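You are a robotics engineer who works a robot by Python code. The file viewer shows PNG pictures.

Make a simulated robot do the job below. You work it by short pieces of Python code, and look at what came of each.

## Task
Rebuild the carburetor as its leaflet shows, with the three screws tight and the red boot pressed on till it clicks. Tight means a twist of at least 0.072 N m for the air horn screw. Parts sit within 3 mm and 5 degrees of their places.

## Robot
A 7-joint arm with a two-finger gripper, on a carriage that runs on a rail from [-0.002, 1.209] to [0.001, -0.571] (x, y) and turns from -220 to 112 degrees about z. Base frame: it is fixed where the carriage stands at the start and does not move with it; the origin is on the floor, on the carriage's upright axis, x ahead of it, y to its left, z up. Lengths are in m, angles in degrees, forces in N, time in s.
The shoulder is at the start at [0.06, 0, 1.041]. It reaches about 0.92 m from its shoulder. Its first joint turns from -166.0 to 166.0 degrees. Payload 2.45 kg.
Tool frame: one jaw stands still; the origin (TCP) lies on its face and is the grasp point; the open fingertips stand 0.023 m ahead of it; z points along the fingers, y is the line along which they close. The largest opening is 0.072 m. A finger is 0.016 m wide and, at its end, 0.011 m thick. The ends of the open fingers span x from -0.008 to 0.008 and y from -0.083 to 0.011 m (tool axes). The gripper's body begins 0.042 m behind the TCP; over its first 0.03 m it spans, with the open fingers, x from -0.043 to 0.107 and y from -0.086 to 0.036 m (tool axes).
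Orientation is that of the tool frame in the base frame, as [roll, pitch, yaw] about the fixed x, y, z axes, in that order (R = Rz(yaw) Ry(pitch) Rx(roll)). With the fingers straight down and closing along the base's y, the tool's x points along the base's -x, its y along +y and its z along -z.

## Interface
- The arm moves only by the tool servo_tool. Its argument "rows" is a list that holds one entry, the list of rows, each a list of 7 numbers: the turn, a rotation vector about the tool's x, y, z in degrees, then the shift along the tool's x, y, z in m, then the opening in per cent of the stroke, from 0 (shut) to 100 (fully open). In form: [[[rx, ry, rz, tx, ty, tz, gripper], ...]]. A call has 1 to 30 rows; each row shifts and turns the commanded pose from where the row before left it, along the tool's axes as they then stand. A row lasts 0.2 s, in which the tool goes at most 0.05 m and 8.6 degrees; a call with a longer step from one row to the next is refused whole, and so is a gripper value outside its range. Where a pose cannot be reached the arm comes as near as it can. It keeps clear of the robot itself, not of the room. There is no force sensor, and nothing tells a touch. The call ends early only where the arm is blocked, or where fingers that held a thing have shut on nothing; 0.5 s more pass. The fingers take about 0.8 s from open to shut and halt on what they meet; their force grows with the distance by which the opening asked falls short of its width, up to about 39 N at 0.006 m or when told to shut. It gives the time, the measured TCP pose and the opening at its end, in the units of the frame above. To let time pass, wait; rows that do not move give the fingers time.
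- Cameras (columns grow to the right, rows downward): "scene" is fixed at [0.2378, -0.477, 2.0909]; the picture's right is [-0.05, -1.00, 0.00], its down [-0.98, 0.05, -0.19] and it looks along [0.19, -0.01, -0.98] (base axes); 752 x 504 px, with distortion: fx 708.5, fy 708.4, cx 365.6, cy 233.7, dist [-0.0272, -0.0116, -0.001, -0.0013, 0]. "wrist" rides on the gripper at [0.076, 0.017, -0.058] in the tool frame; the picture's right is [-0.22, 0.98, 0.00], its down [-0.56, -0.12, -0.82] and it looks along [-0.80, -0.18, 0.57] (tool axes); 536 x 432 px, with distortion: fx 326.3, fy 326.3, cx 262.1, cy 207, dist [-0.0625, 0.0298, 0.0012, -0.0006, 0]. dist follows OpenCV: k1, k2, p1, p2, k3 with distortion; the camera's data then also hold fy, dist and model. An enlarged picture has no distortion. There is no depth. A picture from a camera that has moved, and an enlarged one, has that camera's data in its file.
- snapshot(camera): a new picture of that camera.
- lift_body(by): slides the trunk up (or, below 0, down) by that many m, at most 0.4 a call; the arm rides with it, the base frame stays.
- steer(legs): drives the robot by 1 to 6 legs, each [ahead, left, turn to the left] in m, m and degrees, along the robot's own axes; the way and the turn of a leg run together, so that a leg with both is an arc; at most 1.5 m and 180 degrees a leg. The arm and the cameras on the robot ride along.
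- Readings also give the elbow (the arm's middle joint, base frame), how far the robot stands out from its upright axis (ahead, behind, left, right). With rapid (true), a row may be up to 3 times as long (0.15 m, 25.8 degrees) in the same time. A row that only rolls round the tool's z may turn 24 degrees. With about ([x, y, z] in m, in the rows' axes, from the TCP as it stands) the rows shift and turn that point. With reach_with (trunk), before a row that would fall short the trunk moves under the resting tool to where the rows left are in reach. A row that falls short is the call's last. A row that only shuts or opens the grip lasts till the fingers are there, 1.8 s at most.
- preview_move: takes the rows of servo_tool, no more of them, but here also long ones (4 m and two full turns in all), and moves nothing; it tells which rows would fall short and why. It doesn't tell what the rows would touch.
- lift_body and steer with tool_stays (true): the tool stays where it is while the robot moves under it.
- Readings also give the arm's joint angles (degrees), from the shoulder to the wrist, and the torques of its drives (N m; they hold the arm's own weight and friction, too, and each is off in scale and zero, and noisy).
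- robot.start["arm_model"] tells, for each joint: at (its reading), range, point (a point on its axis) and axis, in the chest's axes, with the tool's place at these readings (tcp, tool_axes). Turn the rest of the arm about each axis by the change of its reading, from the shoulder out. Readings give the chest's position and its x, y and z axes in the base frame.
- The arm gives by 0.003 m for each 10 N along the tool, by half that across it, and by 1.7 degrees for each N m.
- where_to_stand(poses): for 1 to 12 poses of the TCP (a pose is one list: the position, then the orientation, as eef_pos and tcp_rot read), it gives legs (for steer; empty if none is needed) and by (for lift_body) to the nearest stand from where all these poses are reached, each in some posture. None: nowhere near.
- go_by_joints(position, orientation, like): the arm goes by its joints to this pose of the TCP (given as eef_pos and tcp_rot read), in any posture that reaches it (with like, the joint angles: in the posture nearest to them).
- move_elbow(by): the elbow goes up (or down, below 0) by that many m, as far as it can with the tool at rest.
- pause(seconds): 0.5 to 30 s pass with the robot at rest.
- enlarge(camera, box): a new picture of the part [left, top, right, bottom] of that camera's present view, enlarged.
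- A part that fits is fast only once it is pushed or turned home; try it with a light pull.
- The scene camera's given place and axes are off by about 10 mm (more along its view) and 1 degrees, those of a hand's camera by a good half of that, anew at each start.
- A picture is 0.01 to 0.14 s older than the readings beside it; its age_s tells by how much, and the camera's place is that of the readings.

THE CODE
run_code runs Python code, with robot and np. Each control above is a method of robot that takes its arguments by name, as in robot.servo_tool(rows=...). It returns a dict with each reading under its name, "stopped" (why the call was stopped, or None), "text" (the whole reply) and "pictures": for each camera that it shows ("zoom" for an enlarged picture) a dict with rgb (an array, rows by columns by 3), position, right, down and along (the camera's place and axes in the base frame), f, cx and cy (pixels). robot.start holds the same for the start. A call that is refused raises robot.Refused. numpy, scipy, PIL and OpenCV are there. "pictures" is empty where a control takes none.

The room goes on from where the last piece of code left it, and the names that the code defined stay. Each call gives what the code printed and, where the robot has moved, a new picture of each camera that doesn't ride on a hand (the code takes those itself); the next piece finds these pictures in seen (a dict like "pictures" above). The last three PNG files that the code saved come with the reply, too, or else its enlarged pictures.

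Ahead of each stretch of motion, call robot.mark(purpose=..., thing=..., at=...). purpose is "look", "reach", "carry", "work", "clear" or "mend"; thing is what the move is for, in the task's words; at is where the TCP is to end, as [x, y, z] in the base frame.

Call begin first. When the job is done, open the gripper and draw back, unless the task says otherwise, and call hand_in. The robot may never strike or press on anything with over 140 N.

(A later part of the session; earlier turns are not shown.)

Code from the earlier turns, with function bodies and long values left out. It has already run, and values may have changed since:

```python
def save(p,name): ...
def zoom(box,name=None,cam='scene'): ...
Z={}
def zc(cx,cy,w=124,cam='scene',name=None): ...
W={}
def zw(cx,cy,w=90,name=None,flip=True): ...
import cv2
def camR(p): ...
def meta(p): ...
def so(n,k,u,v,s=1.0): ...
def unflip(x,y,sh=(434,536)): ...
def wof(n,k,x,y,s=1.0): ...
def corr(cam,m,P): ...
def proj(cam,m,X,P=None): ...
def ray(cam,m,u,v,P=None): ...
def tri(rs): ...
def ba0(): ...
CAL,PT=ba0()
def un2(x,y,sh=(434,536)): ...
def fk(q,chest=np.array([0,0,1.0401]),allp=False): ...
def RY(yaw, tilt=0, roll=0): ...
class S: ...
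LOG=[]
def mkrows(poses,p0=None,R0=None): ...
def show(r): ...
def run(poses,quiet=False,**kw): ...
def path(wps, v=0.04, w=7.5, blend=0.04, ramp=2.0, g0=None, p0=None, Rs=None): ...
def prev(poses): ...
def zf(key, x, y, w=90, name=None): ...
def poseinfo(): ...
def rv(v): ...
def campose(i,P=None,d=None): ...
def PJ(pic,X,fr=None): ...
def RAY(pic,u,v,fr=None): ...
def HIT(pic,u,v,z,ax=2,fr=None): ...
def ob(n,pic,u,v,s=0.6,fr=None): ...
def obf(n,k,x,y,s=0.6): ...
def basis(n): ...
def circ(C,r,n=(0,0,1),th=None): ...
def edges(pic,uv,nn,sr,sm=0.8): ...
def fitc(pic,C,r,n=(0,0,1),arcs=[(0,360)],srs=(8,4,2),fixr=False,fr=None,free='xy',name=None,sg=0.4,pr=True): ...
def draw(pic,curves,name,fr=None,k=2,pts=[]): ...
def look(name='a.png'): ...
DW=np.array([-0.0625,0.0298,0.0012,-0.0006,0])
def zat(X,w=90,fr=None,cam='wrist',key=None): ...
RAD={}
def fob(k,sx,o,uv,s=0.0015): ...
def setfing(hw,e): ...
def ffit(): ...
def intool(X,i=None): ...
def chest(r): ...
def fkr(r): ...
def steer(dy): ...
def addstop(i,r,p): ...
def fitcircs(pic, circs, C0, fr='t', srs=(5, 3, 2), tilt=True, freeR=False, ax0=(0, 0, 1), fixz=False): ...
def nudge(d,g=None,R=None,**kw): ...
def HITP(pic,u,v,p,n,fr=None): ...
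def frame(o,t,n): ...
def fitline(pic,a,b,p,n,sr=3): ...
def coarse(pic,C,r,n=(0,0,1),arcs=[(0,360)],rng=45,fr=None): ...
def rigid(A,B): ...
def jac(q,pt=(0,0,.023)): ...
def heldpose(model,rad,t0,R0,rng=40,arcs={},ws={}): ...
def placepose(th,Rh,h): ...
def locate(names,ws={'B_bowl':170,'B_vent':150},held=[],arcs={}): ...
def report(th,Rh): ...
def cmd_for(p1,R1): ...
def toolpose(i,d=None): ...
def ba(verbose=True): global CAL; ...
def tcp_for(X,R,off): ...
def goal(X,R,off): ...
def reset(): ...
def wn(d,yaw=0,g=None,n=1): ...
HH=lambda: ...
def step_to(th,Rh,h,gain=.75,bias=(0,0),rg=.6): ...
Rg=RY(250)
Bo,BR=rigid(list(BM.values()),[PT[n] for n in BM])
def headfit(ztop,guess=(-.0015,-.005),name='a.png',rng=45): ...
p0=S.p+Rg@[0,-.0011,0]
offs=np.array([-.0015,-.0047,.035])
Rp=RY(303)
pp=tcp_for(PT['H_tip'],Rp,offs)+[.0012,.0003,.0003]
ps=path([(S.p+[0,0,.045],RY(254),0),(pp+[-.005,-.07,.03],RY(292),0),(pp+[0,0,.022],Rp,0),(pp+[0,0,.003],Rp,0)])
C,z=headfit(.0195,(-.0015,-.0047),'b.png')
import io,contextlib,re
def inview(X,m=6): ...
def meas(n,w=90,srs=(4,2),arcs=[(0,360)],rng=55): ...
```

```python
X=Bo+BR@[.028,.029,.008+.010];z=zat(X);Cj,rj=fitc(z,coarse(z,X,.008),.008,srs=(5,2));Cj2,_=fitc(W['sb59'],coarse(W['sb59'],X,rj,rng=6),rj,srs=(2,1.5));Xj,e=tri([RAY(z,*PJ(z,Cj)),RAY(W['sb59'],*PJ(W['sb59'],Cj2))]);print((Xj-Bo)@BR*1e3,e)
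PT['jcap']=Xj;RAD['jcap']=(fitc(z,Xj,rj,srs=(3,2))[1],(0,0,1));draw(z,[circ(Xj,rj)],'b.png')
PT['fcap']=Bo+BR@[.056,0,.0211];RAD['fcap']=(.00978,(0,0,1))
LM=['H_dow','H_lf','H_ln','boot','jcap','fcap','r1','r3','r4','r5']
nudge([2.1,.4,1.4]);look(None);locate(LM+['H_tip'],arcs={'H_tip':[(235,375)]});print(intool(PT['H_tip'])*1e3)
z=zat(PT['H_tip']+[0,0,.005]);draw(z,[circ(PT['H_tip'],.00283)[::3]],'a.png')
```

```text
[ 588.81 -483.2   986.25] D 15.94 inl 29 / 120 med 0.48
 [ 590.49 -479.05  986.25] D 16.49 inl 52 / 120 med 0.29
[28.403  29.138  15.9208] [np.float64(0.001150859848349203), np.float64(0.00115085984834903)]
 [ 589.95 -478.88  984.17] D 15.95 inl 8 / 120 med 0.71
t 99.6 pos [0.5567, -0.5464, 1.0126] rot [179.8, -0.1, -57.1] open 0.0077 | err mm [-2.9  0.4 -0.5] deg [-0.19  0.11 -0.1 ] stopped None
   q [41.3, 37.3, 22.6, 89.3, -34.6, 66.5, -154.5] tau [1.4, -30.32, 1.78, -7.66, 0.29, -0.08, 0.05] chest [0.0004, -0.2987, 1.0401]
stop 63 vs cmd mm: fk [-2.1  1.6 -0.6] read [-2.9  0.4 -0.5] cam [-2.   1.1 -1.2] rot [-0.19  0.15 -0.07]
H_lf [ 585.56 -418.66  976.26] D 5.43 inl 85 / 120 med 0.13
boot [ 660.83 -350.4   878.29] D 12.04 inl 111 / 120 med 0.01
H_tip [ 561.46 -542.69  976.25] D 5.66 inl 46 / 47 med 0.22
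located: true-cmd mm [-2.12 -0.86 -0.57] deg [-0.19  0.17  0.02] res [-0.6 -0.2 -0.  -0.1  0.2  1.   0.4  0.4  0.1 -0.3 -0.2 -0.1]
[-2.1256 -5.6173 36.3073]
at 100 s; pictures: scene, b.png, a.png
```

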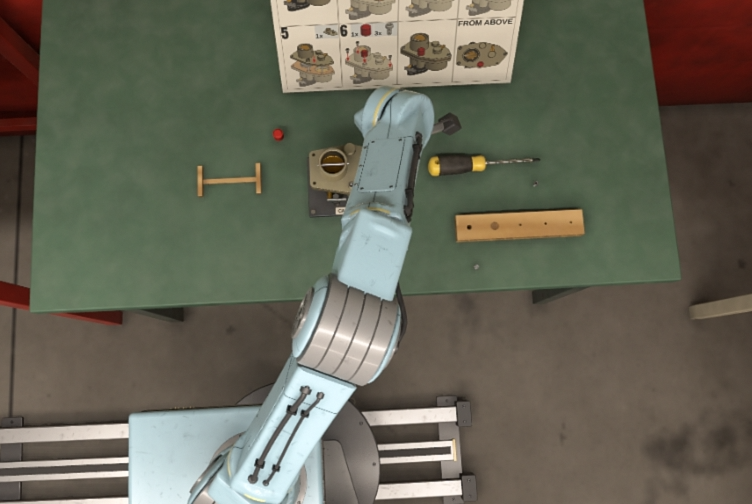

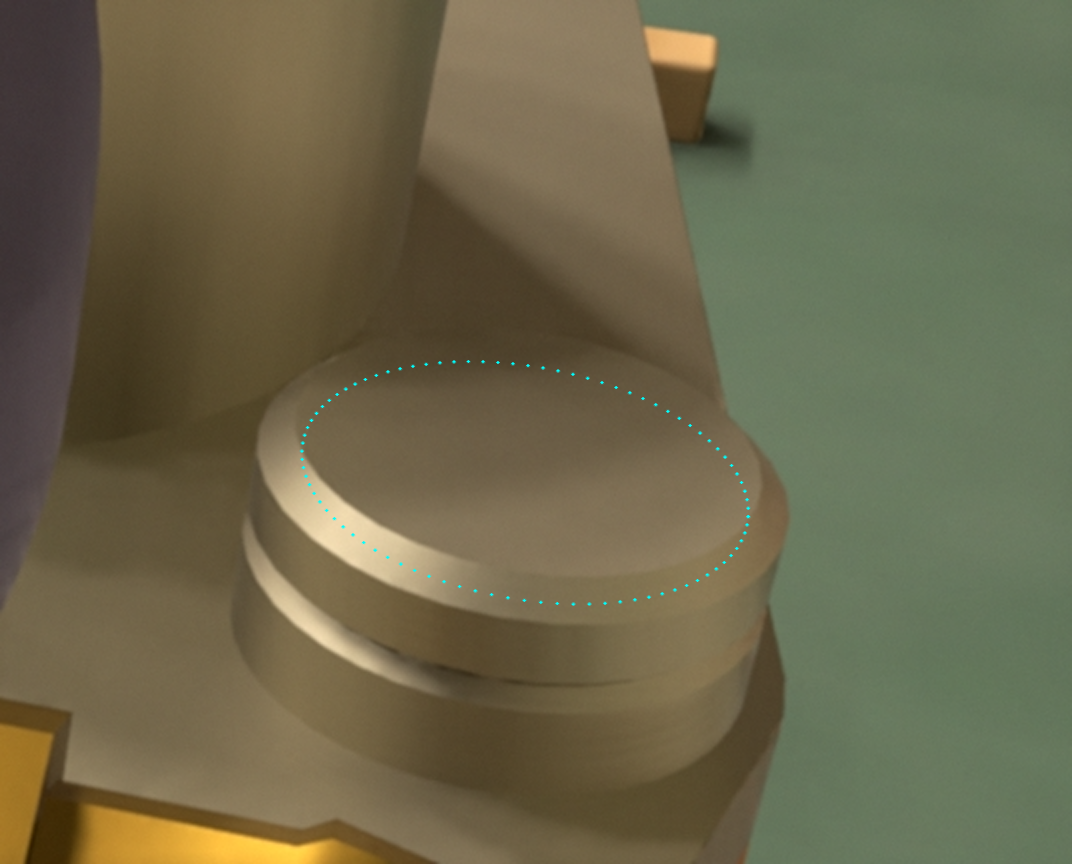

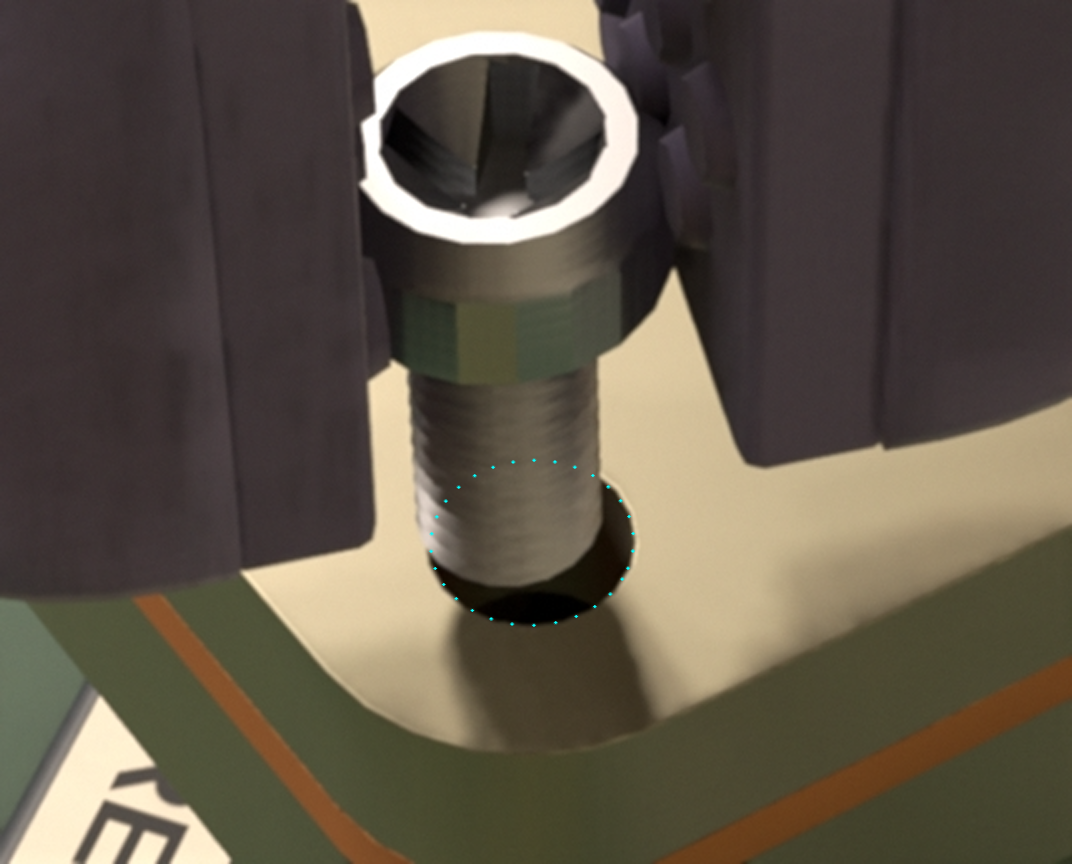

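```python
LM=['H_dow','H_lf','H_ln','boot','fcap','r1','r3','r4','r5']
def rel(ds,g=None):
    p0,R=S.p.copy(),S.R;return run([(p0+R@(np.array(d)*1e-3),R,S.g if g is None else g) for d in ds])
rel([[-.4,-.5,.4],[-.4,-.5,1.8],[-.4,-.5,3.5]]);look(None);locate(LM+['H_tip'],arcs={'H_tip':[(235,375)]});print(intool(PT['H_tip'])*1e3)
C,z=headfit(.0195,(-.0015,-.0047),'a.png')
```

```text
t 100.5 pos [0.5575, -0.5448, 1.0105] rot [179.8, 0.0, -57.1] open 0.0077 | err mm [-2.3  1.4  0.9] deg [-0.11  0.17 -0.1 ] stopped None
   q [41.2, 37.6, 22.5, 89.3, -34.6, 66.2, -154.3] tau [1.89, -30.92, 1.93, -7.76, 0.36, -0.11, 0.03] chest [0.0004, -0.2987, 1.0401]
stop 64 vs cmd mm: fk [-1.6  0.8 -0.1] read [-2.3  1.4  0.9] cam [-1.9  0.6  0. ] rot [-0.15  0.15 -0.05]
H_lf [ 584.98 -418.7   976.26] D 5.49 inl 89 / 120 med 0.23
boot [ 660.51 -350.42  878.29] D 12.05 inl 110 / 120 med 0.01
located: true-cmd mm [-1.37 -0.54 -0.06] deg [-0.18  0.22 -0.02] res [-0.1  0.4 -0.2 -0.4  0.9  0.4 -0.3  0.1  0.4 -0.2]
[-1.845  -4.3164 33.3209]
 [-1.52 -4.73 19.5 ] D 5.66 inl 98 / 120 med 0.56
at 101 s; pictures: scene, a.png
```

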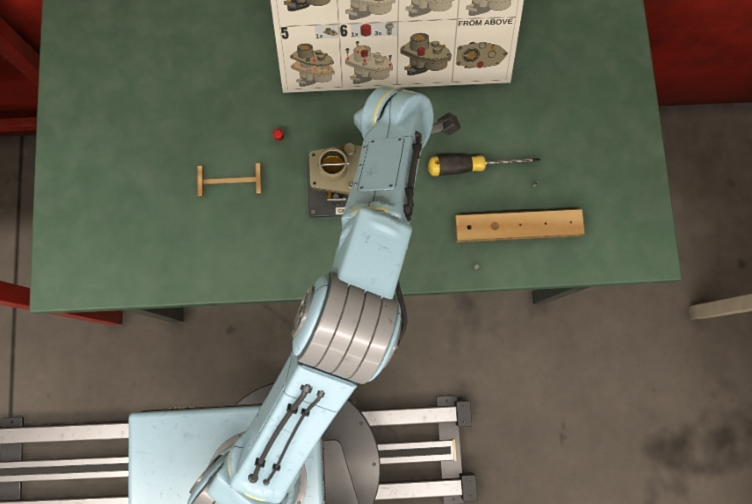

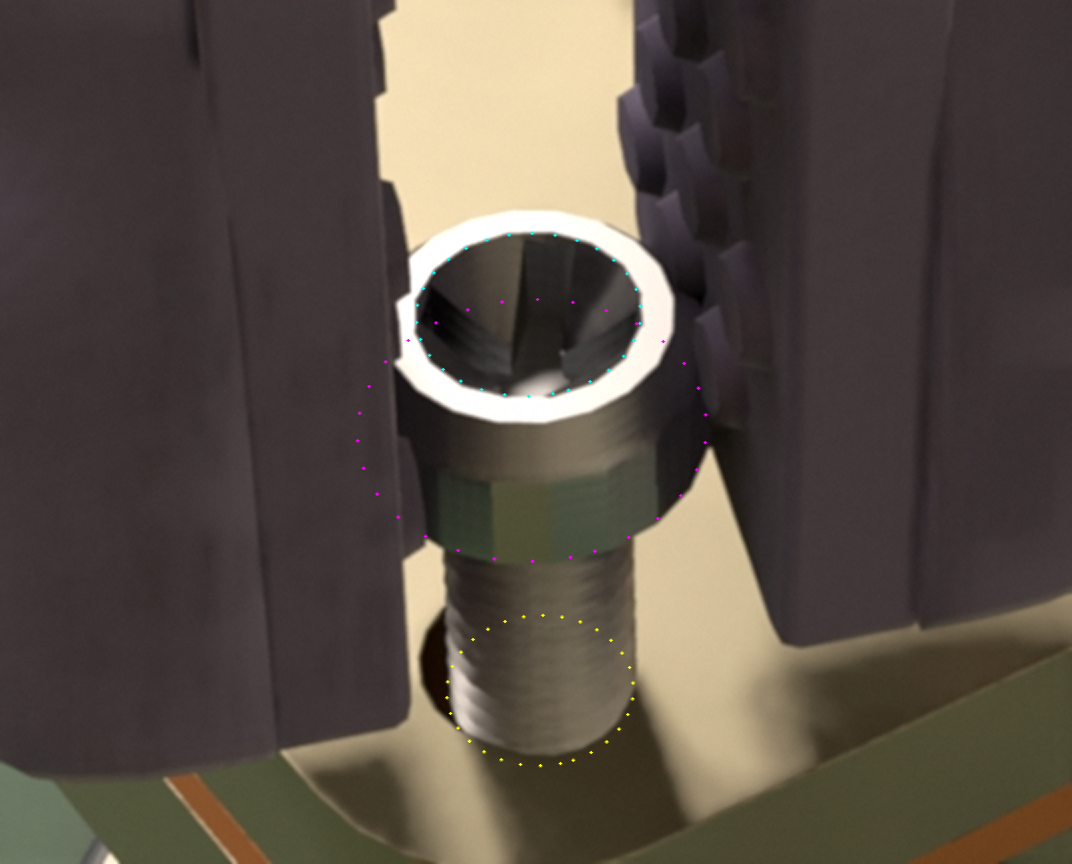

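```python
rel([[-.2,.25,2],[-.2,.25,4.7],[-.2,.25,6.9]]);look(None);locate(LM);print(intool(PT['H_tip'])*1e3)
C,z=headfit(.0195,(-.0015,-.0047),'a.png');print(S.last['text'])
```

```text
t 101.4 pos [0.5575, -0.5441, 1.002] rot [179.8, 0.0, -57.0] open 0.0077 | err mm [-2.   2.1 -0.7] deg [-0.11  0.17  0.  ] stopped None
   q [41.2, 38.0, 22.4, 90.0, -34.5, 65.0, -153.7] tau [2.43, -29.75, 1.68, -7.91, 0.16, -0.11, -0.04] chest [0.0004, -0.2986, 1.0401]
stop 65 vs cmd mm: fk [-2.4  1.2 -0.4] read [-2.   2.1 -0.7] cam [-1.1  1.8 -0. ] rot [-0.15  0.2  -0.01]
H_lf [ 584.96 -420.78  976.26] D 5.4 inl 87 / 120 med 0.19
boot [ 659.9  -351.57  878.29] D 11.99 inl 111 / 120 med 0.04
located: true-cmd mm [-1.6  -0.4   0.51] deg [-0.17  0.24 -0.01] res [-0.2  0.1  0.8 -0.3  0.5  0.  -0.1  0.3  0.2 -0.3]
[-1.3875 -4.665  26.988 ]
 [-1.78 -4.74 19.5 ] D 5.66 inl 109 / 120 med 0.48
time: 101.4
eef_pos: [0.5575, -0.5441, 1.002]
tcp_rot: [179.8, 0.0, -57.0]
opening: 0.0077
joint angles: [41.2, 38.0, 22.4, 90.0, -34.5, 65.0, -153.7]
joint torques: [2.43, -29.75, 1.68, -7.91, 0.16, -0.11, -0.04]
elbow: [0.2817, -0.4709, 1.3393]
joints allow a turn about the tool's z of: [360.0, -30.0]
trunk travel left (down, up): [-0.524, 0.066]
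robot x, y, heading: [0.001, -0.2951, 0.2]
stands out: [0.633, 0.228, 1.718, 0.484]
chest position: [0.0004, -0.2986, 1.0401]
chest axes: [[1.0, 0.0077, 0.0], [-0.0077, 1.0, -0.0001], [-0.0001, 0.0001, 1.0]]
at 101 s; pictures: scene, a.png
```

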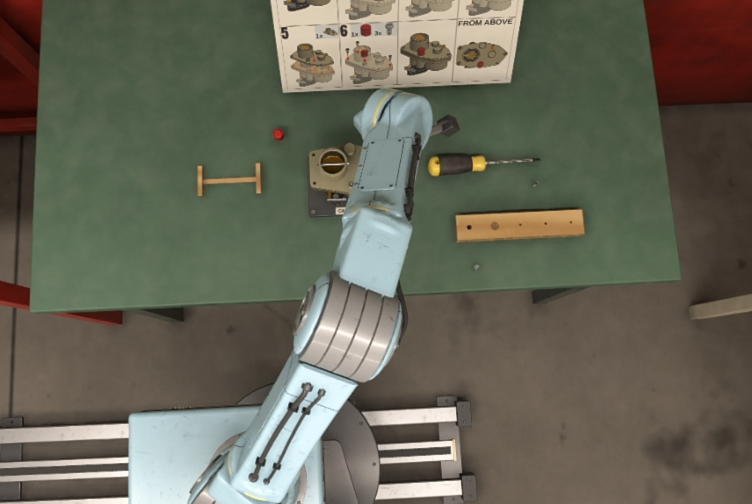

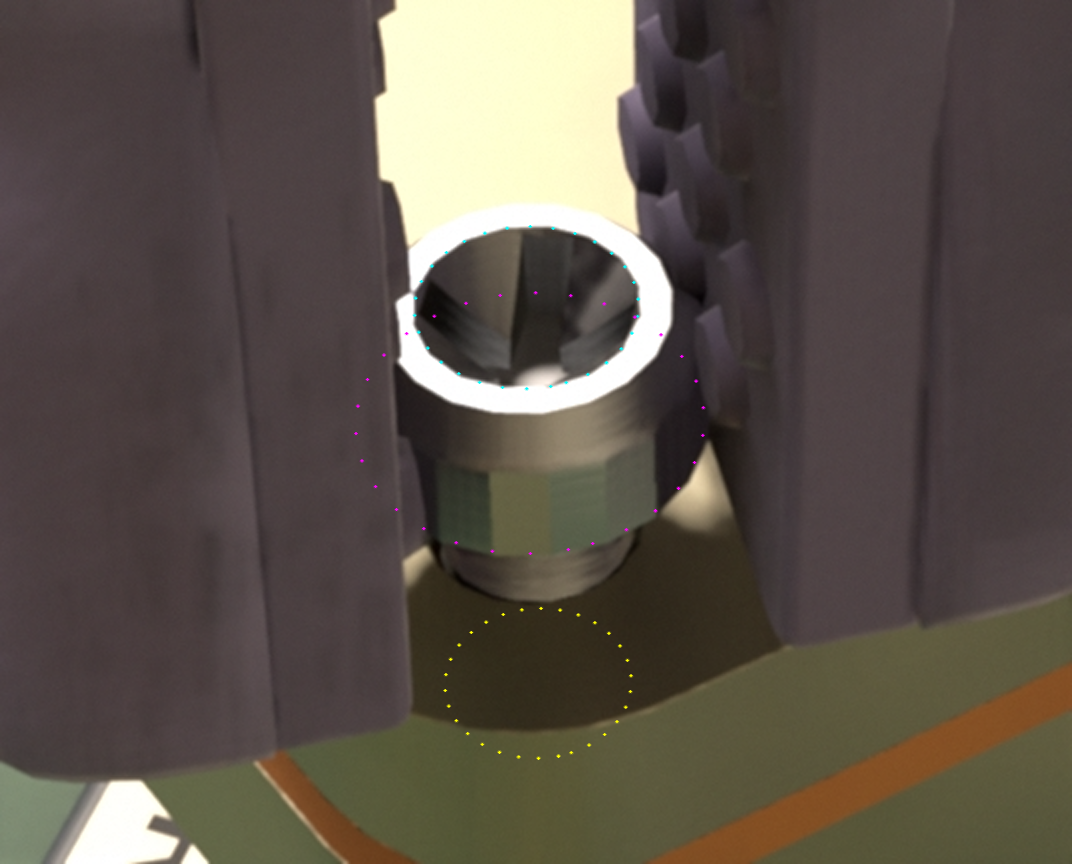

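```python
PIV=np.array([0,-.004,.02])
def spinposes(ang,dz=0,g=None,piv=None,p0=None,R0=None,step=23.5):
    piv=PIV if piv is None else piv;p0=S.p if p0 is None else p0;R0=S.R if R0 is None else R0;g=S.g if g is None else g
    n=1
    while True:
        sp=np.minimum(1,np.minimum(np.arange(1,n+1),np.arange(n,0,-1))/2)
        if sp.sum()*step>=abs(ang):break
        n+=1
    out=[];c=p0+R0@piv
    for f in np.cumsum(sp)/sp.sum():
        R=R0@rv([0,0,np.radians(ang*f)]);out.append((c+[0,0,-dz*f]-R@piv,R,g))
    return out
robot.mark(purpose='work',thing='first screw',at=list(map(float,S.p-[0,0,.001])))
run(spinposes(175,.0008));look();locate(LM);print(intool(PT['H_tip'])*1e3)
C,z=headfit(.0195,(-.0015,-.0047),'b.png');print(S.last["joints allow a turn about the tool's z of"])
```

```text
t 103.5 pos [0.5637, -0.5405, 1.0015] rot [-179.9, -0.2, 127.7] open 0.0083 | err mm [-2.3  1.  -0.4] deg [ 0.1  0.2 -0.3] stopped None
   q [13.0, 38.4, -20.7, 89.0, -2.4, 65.3, -3.4] tau [2.35, -29.07, -2.04, -7.98, 0.05, -0.51, -0.01] chest [0.0003, -0.2985, 1.0401]
stop 66 vs cmd mm: fk [-2.8  0.5 -0.9] read [-2.3  1.  -0.4] cam [-1.6  0.4  1. ] rot [ 0.12  0.23 -0.35]
H_dow [ 532.   -524.63  976.24] D 5.77 inl 119 / 120 med 0.25
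r1 [ 468.34 -679.55  878.06] D 8.98 inl 120 / 120 med 0.29
located: true-cmd mm [-2.32  1.35 -1.76] deg [-0.22 -0.06  0.32] res [ 0.  -0.7 -1.4 -4.  -3.4  7.8 -0.6 -0.6  1.7  1.8]
[-0.3746 -3.8335 23.9488]
 [-1.74 -4.67 19.5 ] D 5.66 inl 75 / 120 med 0.63
[270.0, -200.0]
at 103 s; pictures: scene, a.png, b.png
```

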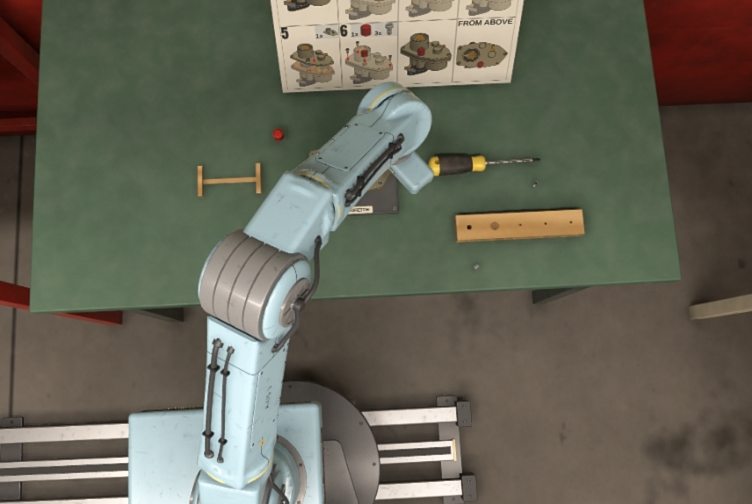

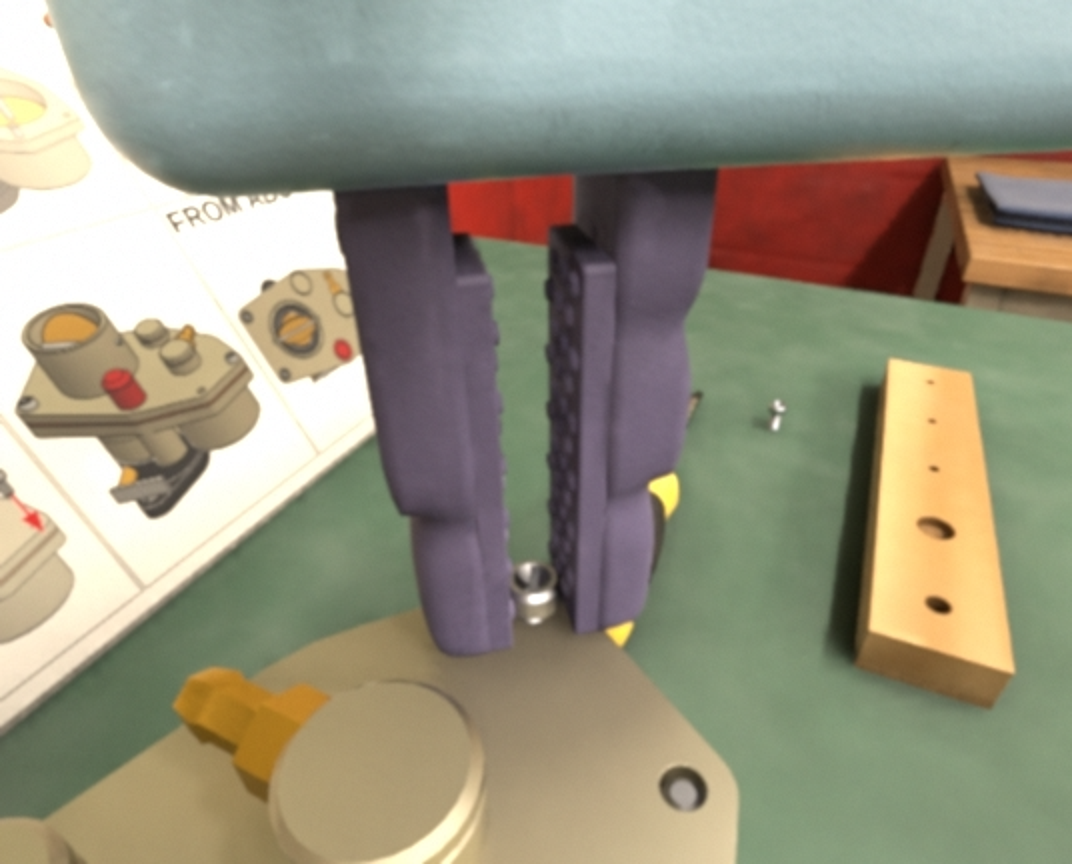

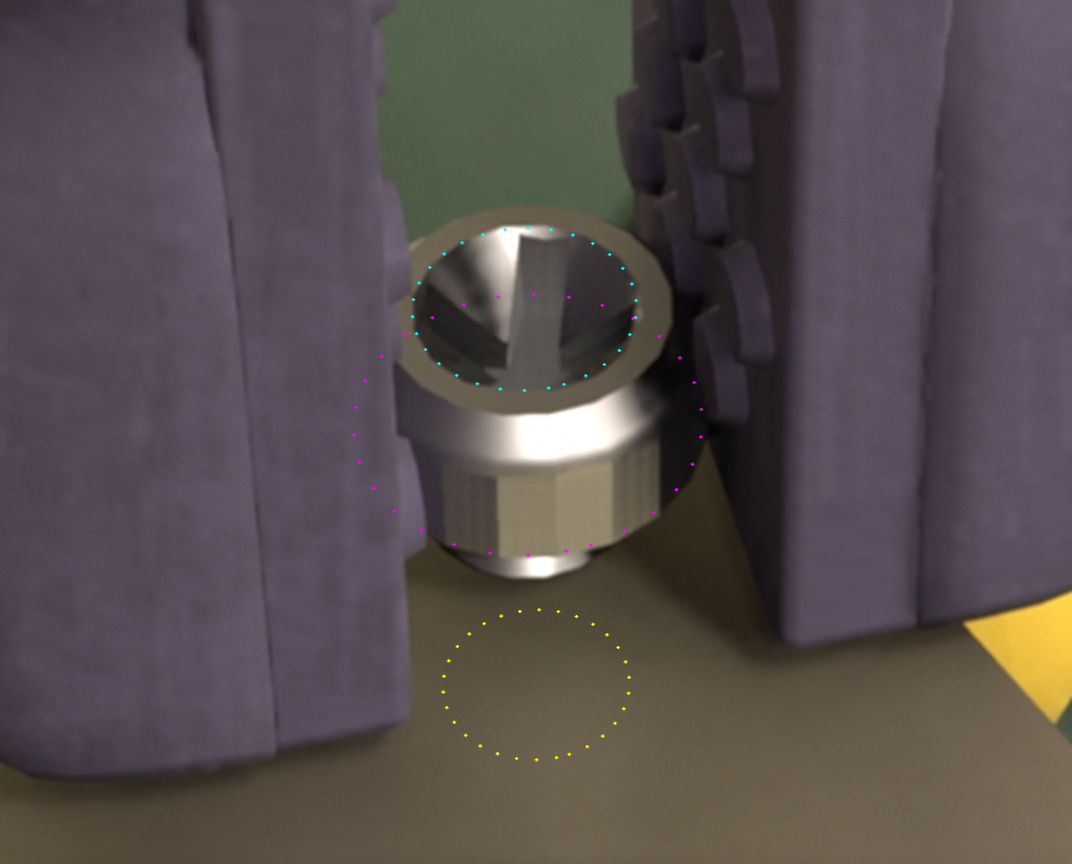

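```python
def gapfit(z,C):
    Cb,_=fitc(z,C+[0,0,.0041],.0045,arcs=[(-30,50)],fr='t',fixr=True,free='z',srs=(4,2),pr=False)
    best=None
    for g in np.arange(.0015,.0045,.0003):
        b=io.StringIO()
        try:
            with contextlib.redirect_stdout(b): Ch,_=fitc(z,Cb+[0,0,g],.00285,arcs=[(-20,40)],fr='t',fixr=True,free='z',srs=(2.5,2))
        except Exception: continue
        k=int(re.search(r'inl (\d+)',b.getvalue()).group(1))
        if best is None or k>best[0]: best=(k,Ch[2])
    print('head under',round(Cb[2]*1e3,2),'plate',round(best[1]*1e3,2),'gap',round((best[1]-Cb[2])*1e3,2),best[0])
gapfit(W['head65'],np.array([-.0016,-.0047,.0193]));gapfit(z,np.array([-.0016,-.0047,.0193]))
reset();locate(LM);print(intool(PT['H_tip'])*1e3)
z=zat(PT['r3'],130);draw(z,[circ(PT[n],*RAD[n])[::5] for n in ['r1','r3','r4','r5']],'a.png');print(PT['r1'])
```

```text
numpy/_core/fromnumeric.py:3860: RuntimeWarning: Mean of empty slice.
  return _methods._mean(a, axis=axis, dtype=dtype,
numpy/_core/_methods.py:144: RuntimeWarning: invalid value encountered in scalar divide
  ret = ret.dtype.type(ret / rcount)
head under 23.51 plate 27.11 gap 3.59 19
head under 23.58 plate 26.21 gap 2.63 18
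H_dow [ 532.   -524.62  976.24] D 5.76 inl 119 / 120 med 0.25
r1 [ 468.34 -679.55  878.06] D 8.98 inl 120 / 120 med 0.29
located: true-cmd mm [-2.32  1.34 -1.76] deg [-0.22 -0.06  0.32] res [ 0.  -0.7 -1.4 -3.9 -3.4  7.8 -0.6 -0.6  1.7  1.8]
[-0.3722 -3.8317 23.9459]
[ 0.4711 -0.6811  0.8781]
at 103 s; pictures: a.png
```

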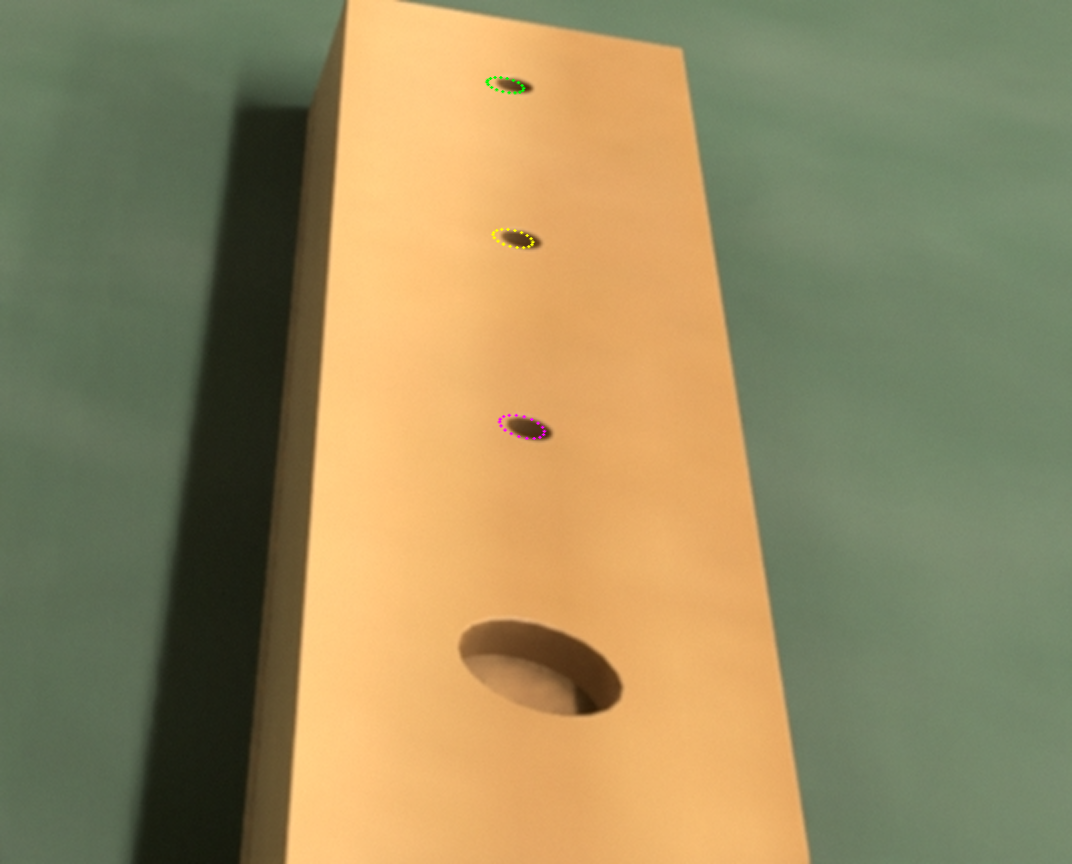

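```python
ps=spinposes(130,.0003);run(ps+[ps[-1]]);look();locate(LM);print(intool(PT['H_tip'])*1e3)
C,z=headfit(.0193,(-.0015,-.0047),'b.png');gapfit(z,np.array([-.0016,-.0047,.0193]));print(S.last["joints allow a turn about the tool's z of"])
```

```text
t 105.2 pos [0.5595, -0.5468, 1.0015] rot [-179.7, 0.4, -2.2] open 0.0076 | err mm [-3.2  1.2 -0.1] deg [ 0.31  0.39 -0.2 ] stopped None
   q [-6.3, 50.0, -58.0, 88.9, 22.3, 79.4, 99.2] tau [3.48, -29.89, -5.49, -6.53, 0.31, -0.5, 0.02] chest [0.0002, -0.2983, 1.0401]
stop 67 vs cmd mm: fk [-2.3  1.3 -0.2] read [-3.2  1.2 -0.1] cam [-2.4  0.6  0.6] rot [ 0.21  0.3  -0.26]
fcap [ 561.5  -507.14  989.35] D 19.59 inl 108 / 120 med 0.27
r1 [ 470.57 -679.54  878.06] D 8.98 inl 118 / 120 med 0.22
located: true-cmd mm [ 0.29 -0.71  1.26] deg [ 0.27  0.19 -0.15] res [ 0.8 -0.8  1.3  0.7 -1.3  1.4  0.   0.2  0.  -0.4]
[-2.1916 -5.5555 26.6945]
 [-1.5  -4.77 19.3 ] D 5.66 inl 108 / 120 med 0.25
head under 23.59 plate 26.29 gap 2.69 17
[140.0, -330.0]
at 105 s; pictures: scene, a.png, b.png
```

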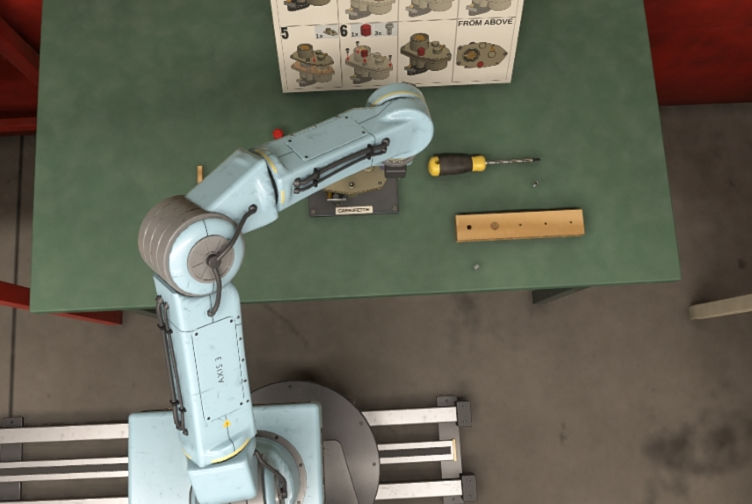

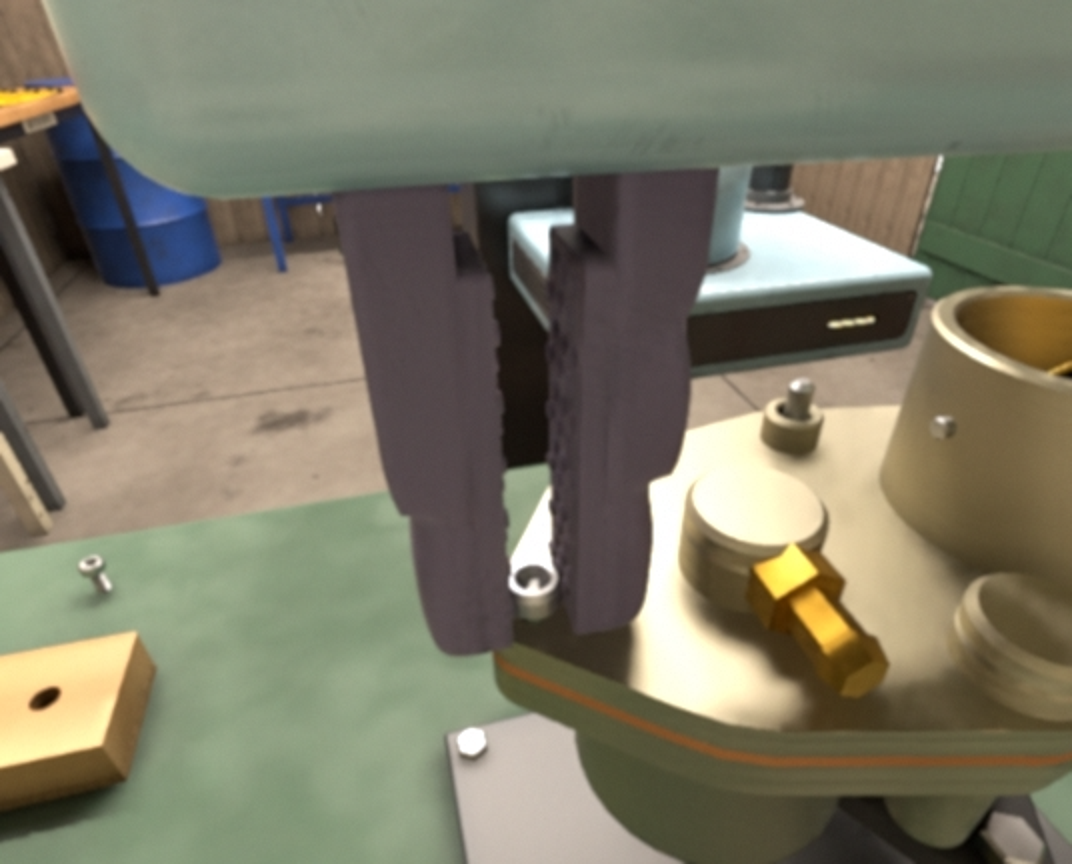

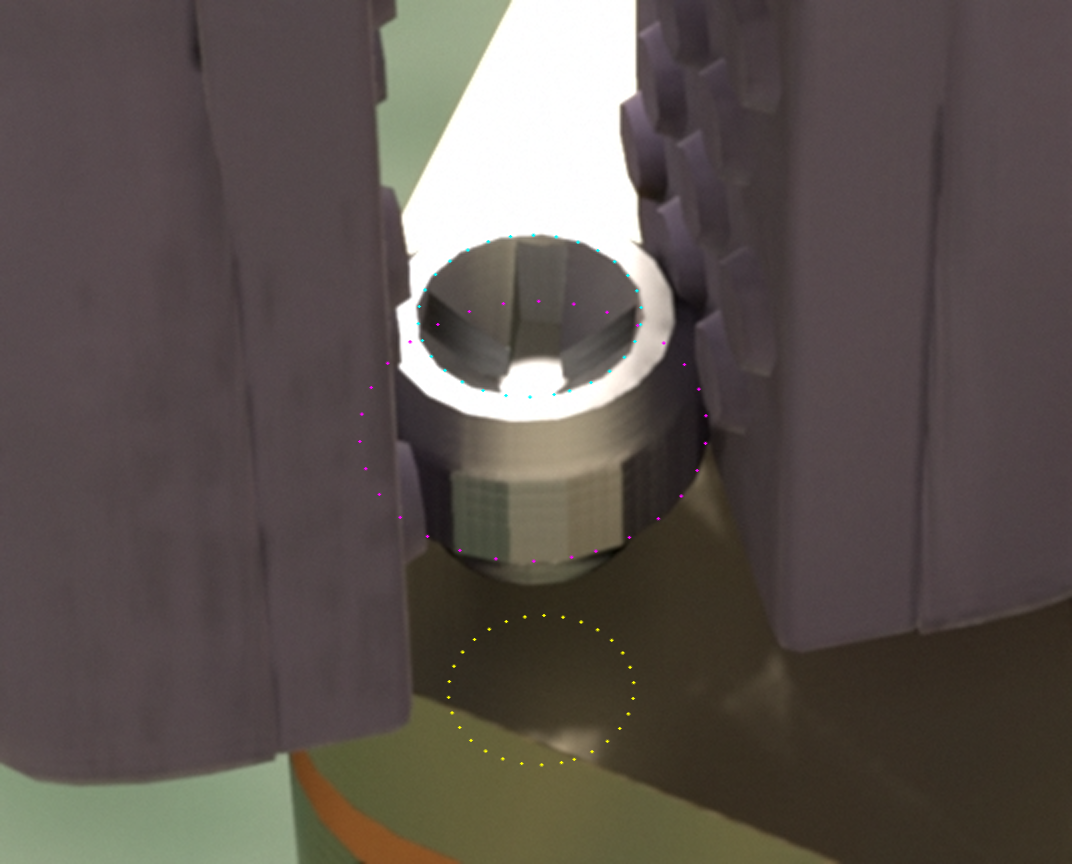

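```python
z=zat([.006,-.004,.003],190,'t',key='fing67');draw(z,[],'a.png')
for xy in [(440,650),(425,620),(410,520),(397,508),(387,480),(378,440),(370,400)]:
    u,v=535-((xy[0]+.5)/2-.5),431-((xy[1]+.5)/2-.5);a,b=cv2.undistortPoints(np.array([[[u,v]]]),np.array([[326.3,0,262.1],[0,326.3,207],[0,0,1]]),DW).ravel();pic=dict(f=1,cx=0,cy=0)
    print(xy,HIT(pic,a,b,.002,0,'t')*1e3)
X=HIT(Z['rack'],232,415,PT['s1'][2]);C,r=fitc(Z['rack'],X,.00283,srs=(2,1.5),name='s3',fixr=True);PT['s3']=C;RAD['s3']=(.00283,(0,0,1));z,c=meas('s3');draw(z,[circ(C,.00283)[::4]],'b.png')
```

```text
(440, 650) [ 2.     10.0981 27.7548]
(425, 620) [ 2.     11.4889 20.713 ]
(410, 520) [ 2.     11.189   2.1023]
(397, 508) [ 2.     12.4981 -0.103 ]
(387, 480) [ 2.     13.066  -4.5323]
(378, 440) [  2.      13.2443 -10.2874]
(370, 400) [  2.      13.3112 -15.5627]
s3 [ 401.1  -689.24  873.85] D 5.66 inl 87 / 120 med 0.06
at 105 s; pictures: a.png, b.png
```

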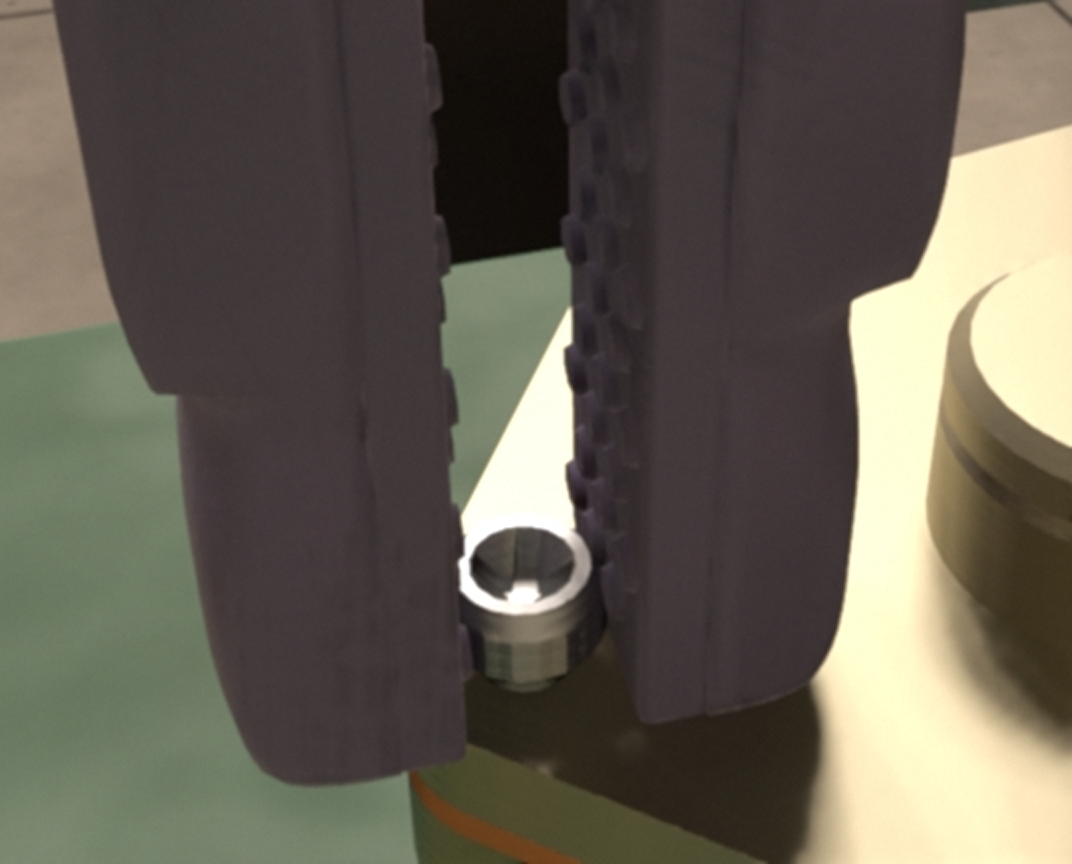

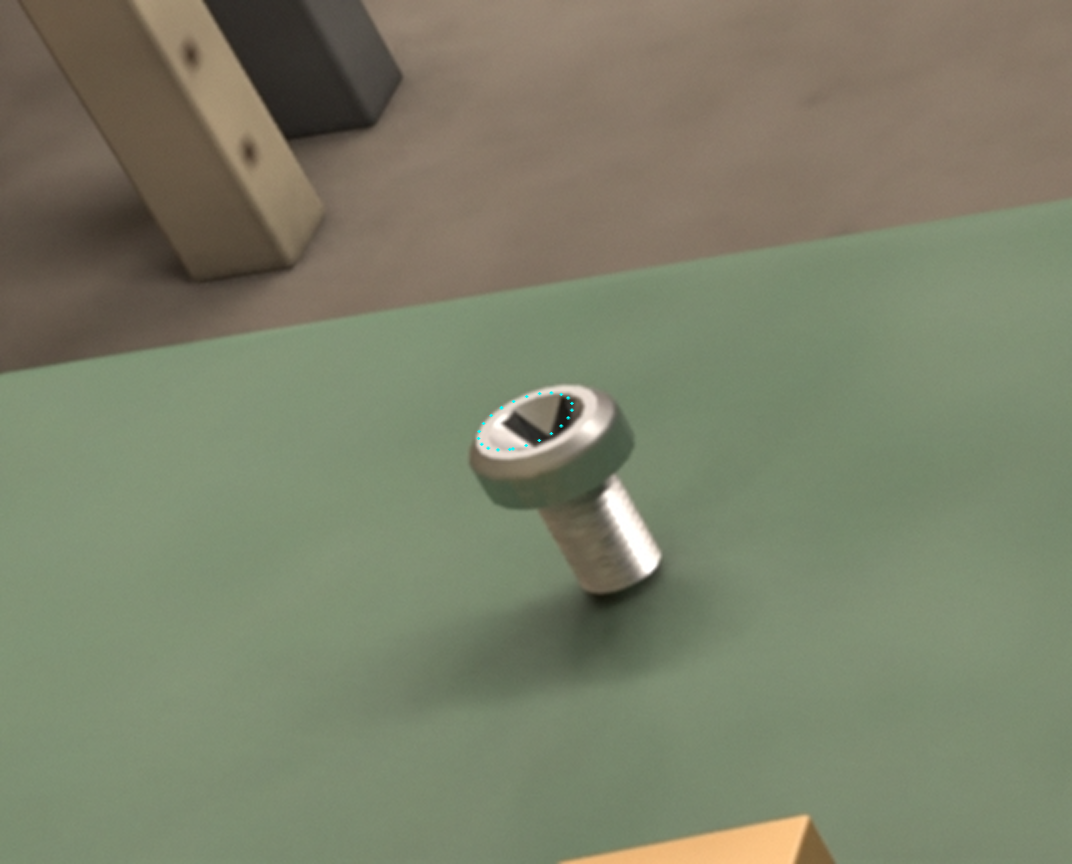

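```python
P0,R0s=S.p+[0,0,.0006],S.R
def off(d,g,p=None,R=None):
    p=P0 if p is None else p;R=R0s if R is None else R;return (p+R@(np.array(d,float)*1e-3),R,g)
run([off([0,0,0],0),off([0,0,0],18),off([-1,-.5,0],18),off([-5,-.5,0],18),off([-5,-.5,0],18)]);look(None);locate(LM);print(intool(PT['H_tip'])*1e3)
C,z=headfit(.0193,(.0035,-.0052),'b.png')
```

```text
t 106.5 pos [0.5553, -0.5472, 1.0006] rot [179.8, 0.3, -2.0] open 0.0126 | err mm [-2.4  0.1 -1.6] deg [-0.19  0.31  0.  ] stopped None
   q [-6.6, 49.6, -58.2, 90.0, 22.5, 78.4, 98.8] tau [1.7, -29.67, -4.49, -6.37, 0.3, 0.07, -0.02] chest [0.0004, -0.2987, 1.0401]
stop 68 vs cmd mm: fk [-1.7 -0.3 -1.2] read [-2.4  0.1 -1.6] cam [-2.7 -0.9  0.8] rot [-0.14  0.23  0.  ]
fcap [ 560.81 -506.3   989.35] D 19.61 inl 114 / 120 med 0.24
r1 [ 471.03 -680.41  878.06] D 9.02 inl 120 / 120 med 0.22
located: true-cmd mm [-0.06 -1.66 -0.71] deg [-0.15  0.23  0.01] res [ 0.1 -0.6  0.  -0.1 -0.   0.1  0.  -0.   0.  -0. ]
[ 3.1513 -6.2067 25.2617]
 [ 2.54 -6.29 19.3 ] D 5.66 inl 96 / 120 med 0.51
at 107 s; pictures: scene, b.png
```

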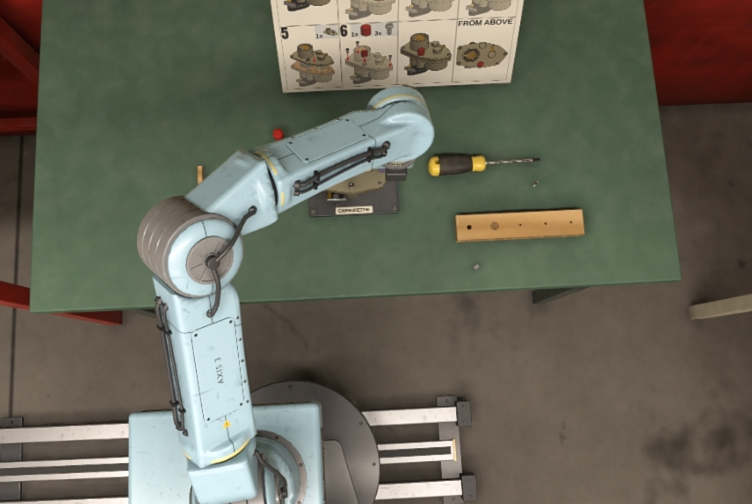

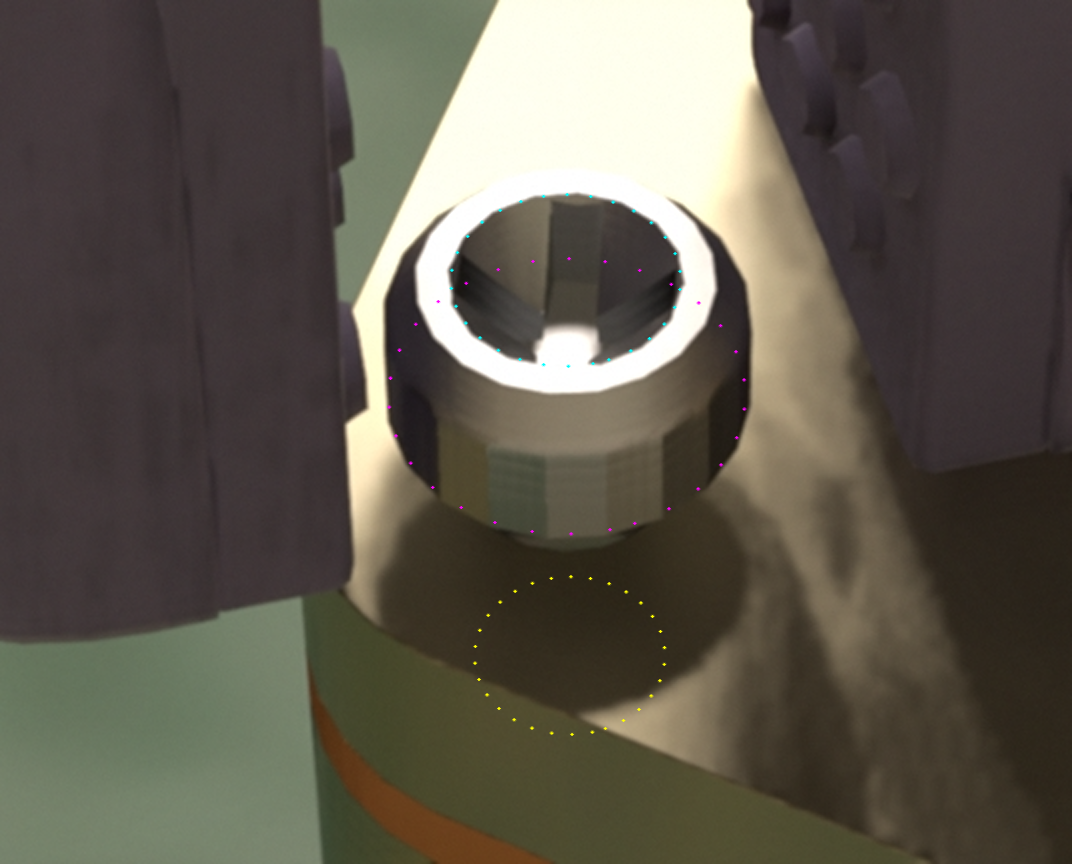

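```python
P0=P0+[0,0,.001]+R0s@[-.0003,0,0]
run([off([-5,3.05,0],18),off([-1,3.05,0],18),off([5.5,3.05,0],18),off([5.5,3.05,0],18)]);look(None);locate(LM);h=intool(PT['H_tip']);print(h*1e3)
C,z=headfit(h[2]-.0065,h[:2],'b.png')
```

```text
t 107.5 pos [0.566, -0.5512, 1.0021] rot [179.7, 0.5, -2.0] open 0.0126 | err mm [-1.8 -0.  -1.1] deg [-0.28  0.51  0.  ] stopped None
   q [-5.7, 50.6, -57.8, 87.4, 21.8, 79.9, 99.3] tau [2.1, -30.47, -4.41, -6.29, 0.31, 0.1, 0.01] chest [0.0006, -0.2987, 1.0401]
stop 69 vs cmd mm: fk [-2.3  0.1 -2. ] read [-1.8 -0.  -1.1] cam [-2.1 -0.6 -1.2] rot [-0.2   0.48  0.02]
fcap [ 561.88 -507.12  989.35] D 19.54 inl 97 / 120 med 0.22
r1 [ 471.55 -681.15  878.06] D 9.02 inl 120 / 120 med 0.24
located: true-cmd mm [-0.94 -0.83 -1.12] deg [-0.14  0.42  0.06] res [-0.7 -0.   0.2  0.7 -0.6  0.5  0.1  0.1 -0.1 -0.2]
[-6.0389 -8.9621 25.8978]
 [-6.13 -8.97 19.4 ] D 5.66 inl 105 / 120 med 0.26
at 107 s; pictures: scene, b.png
```

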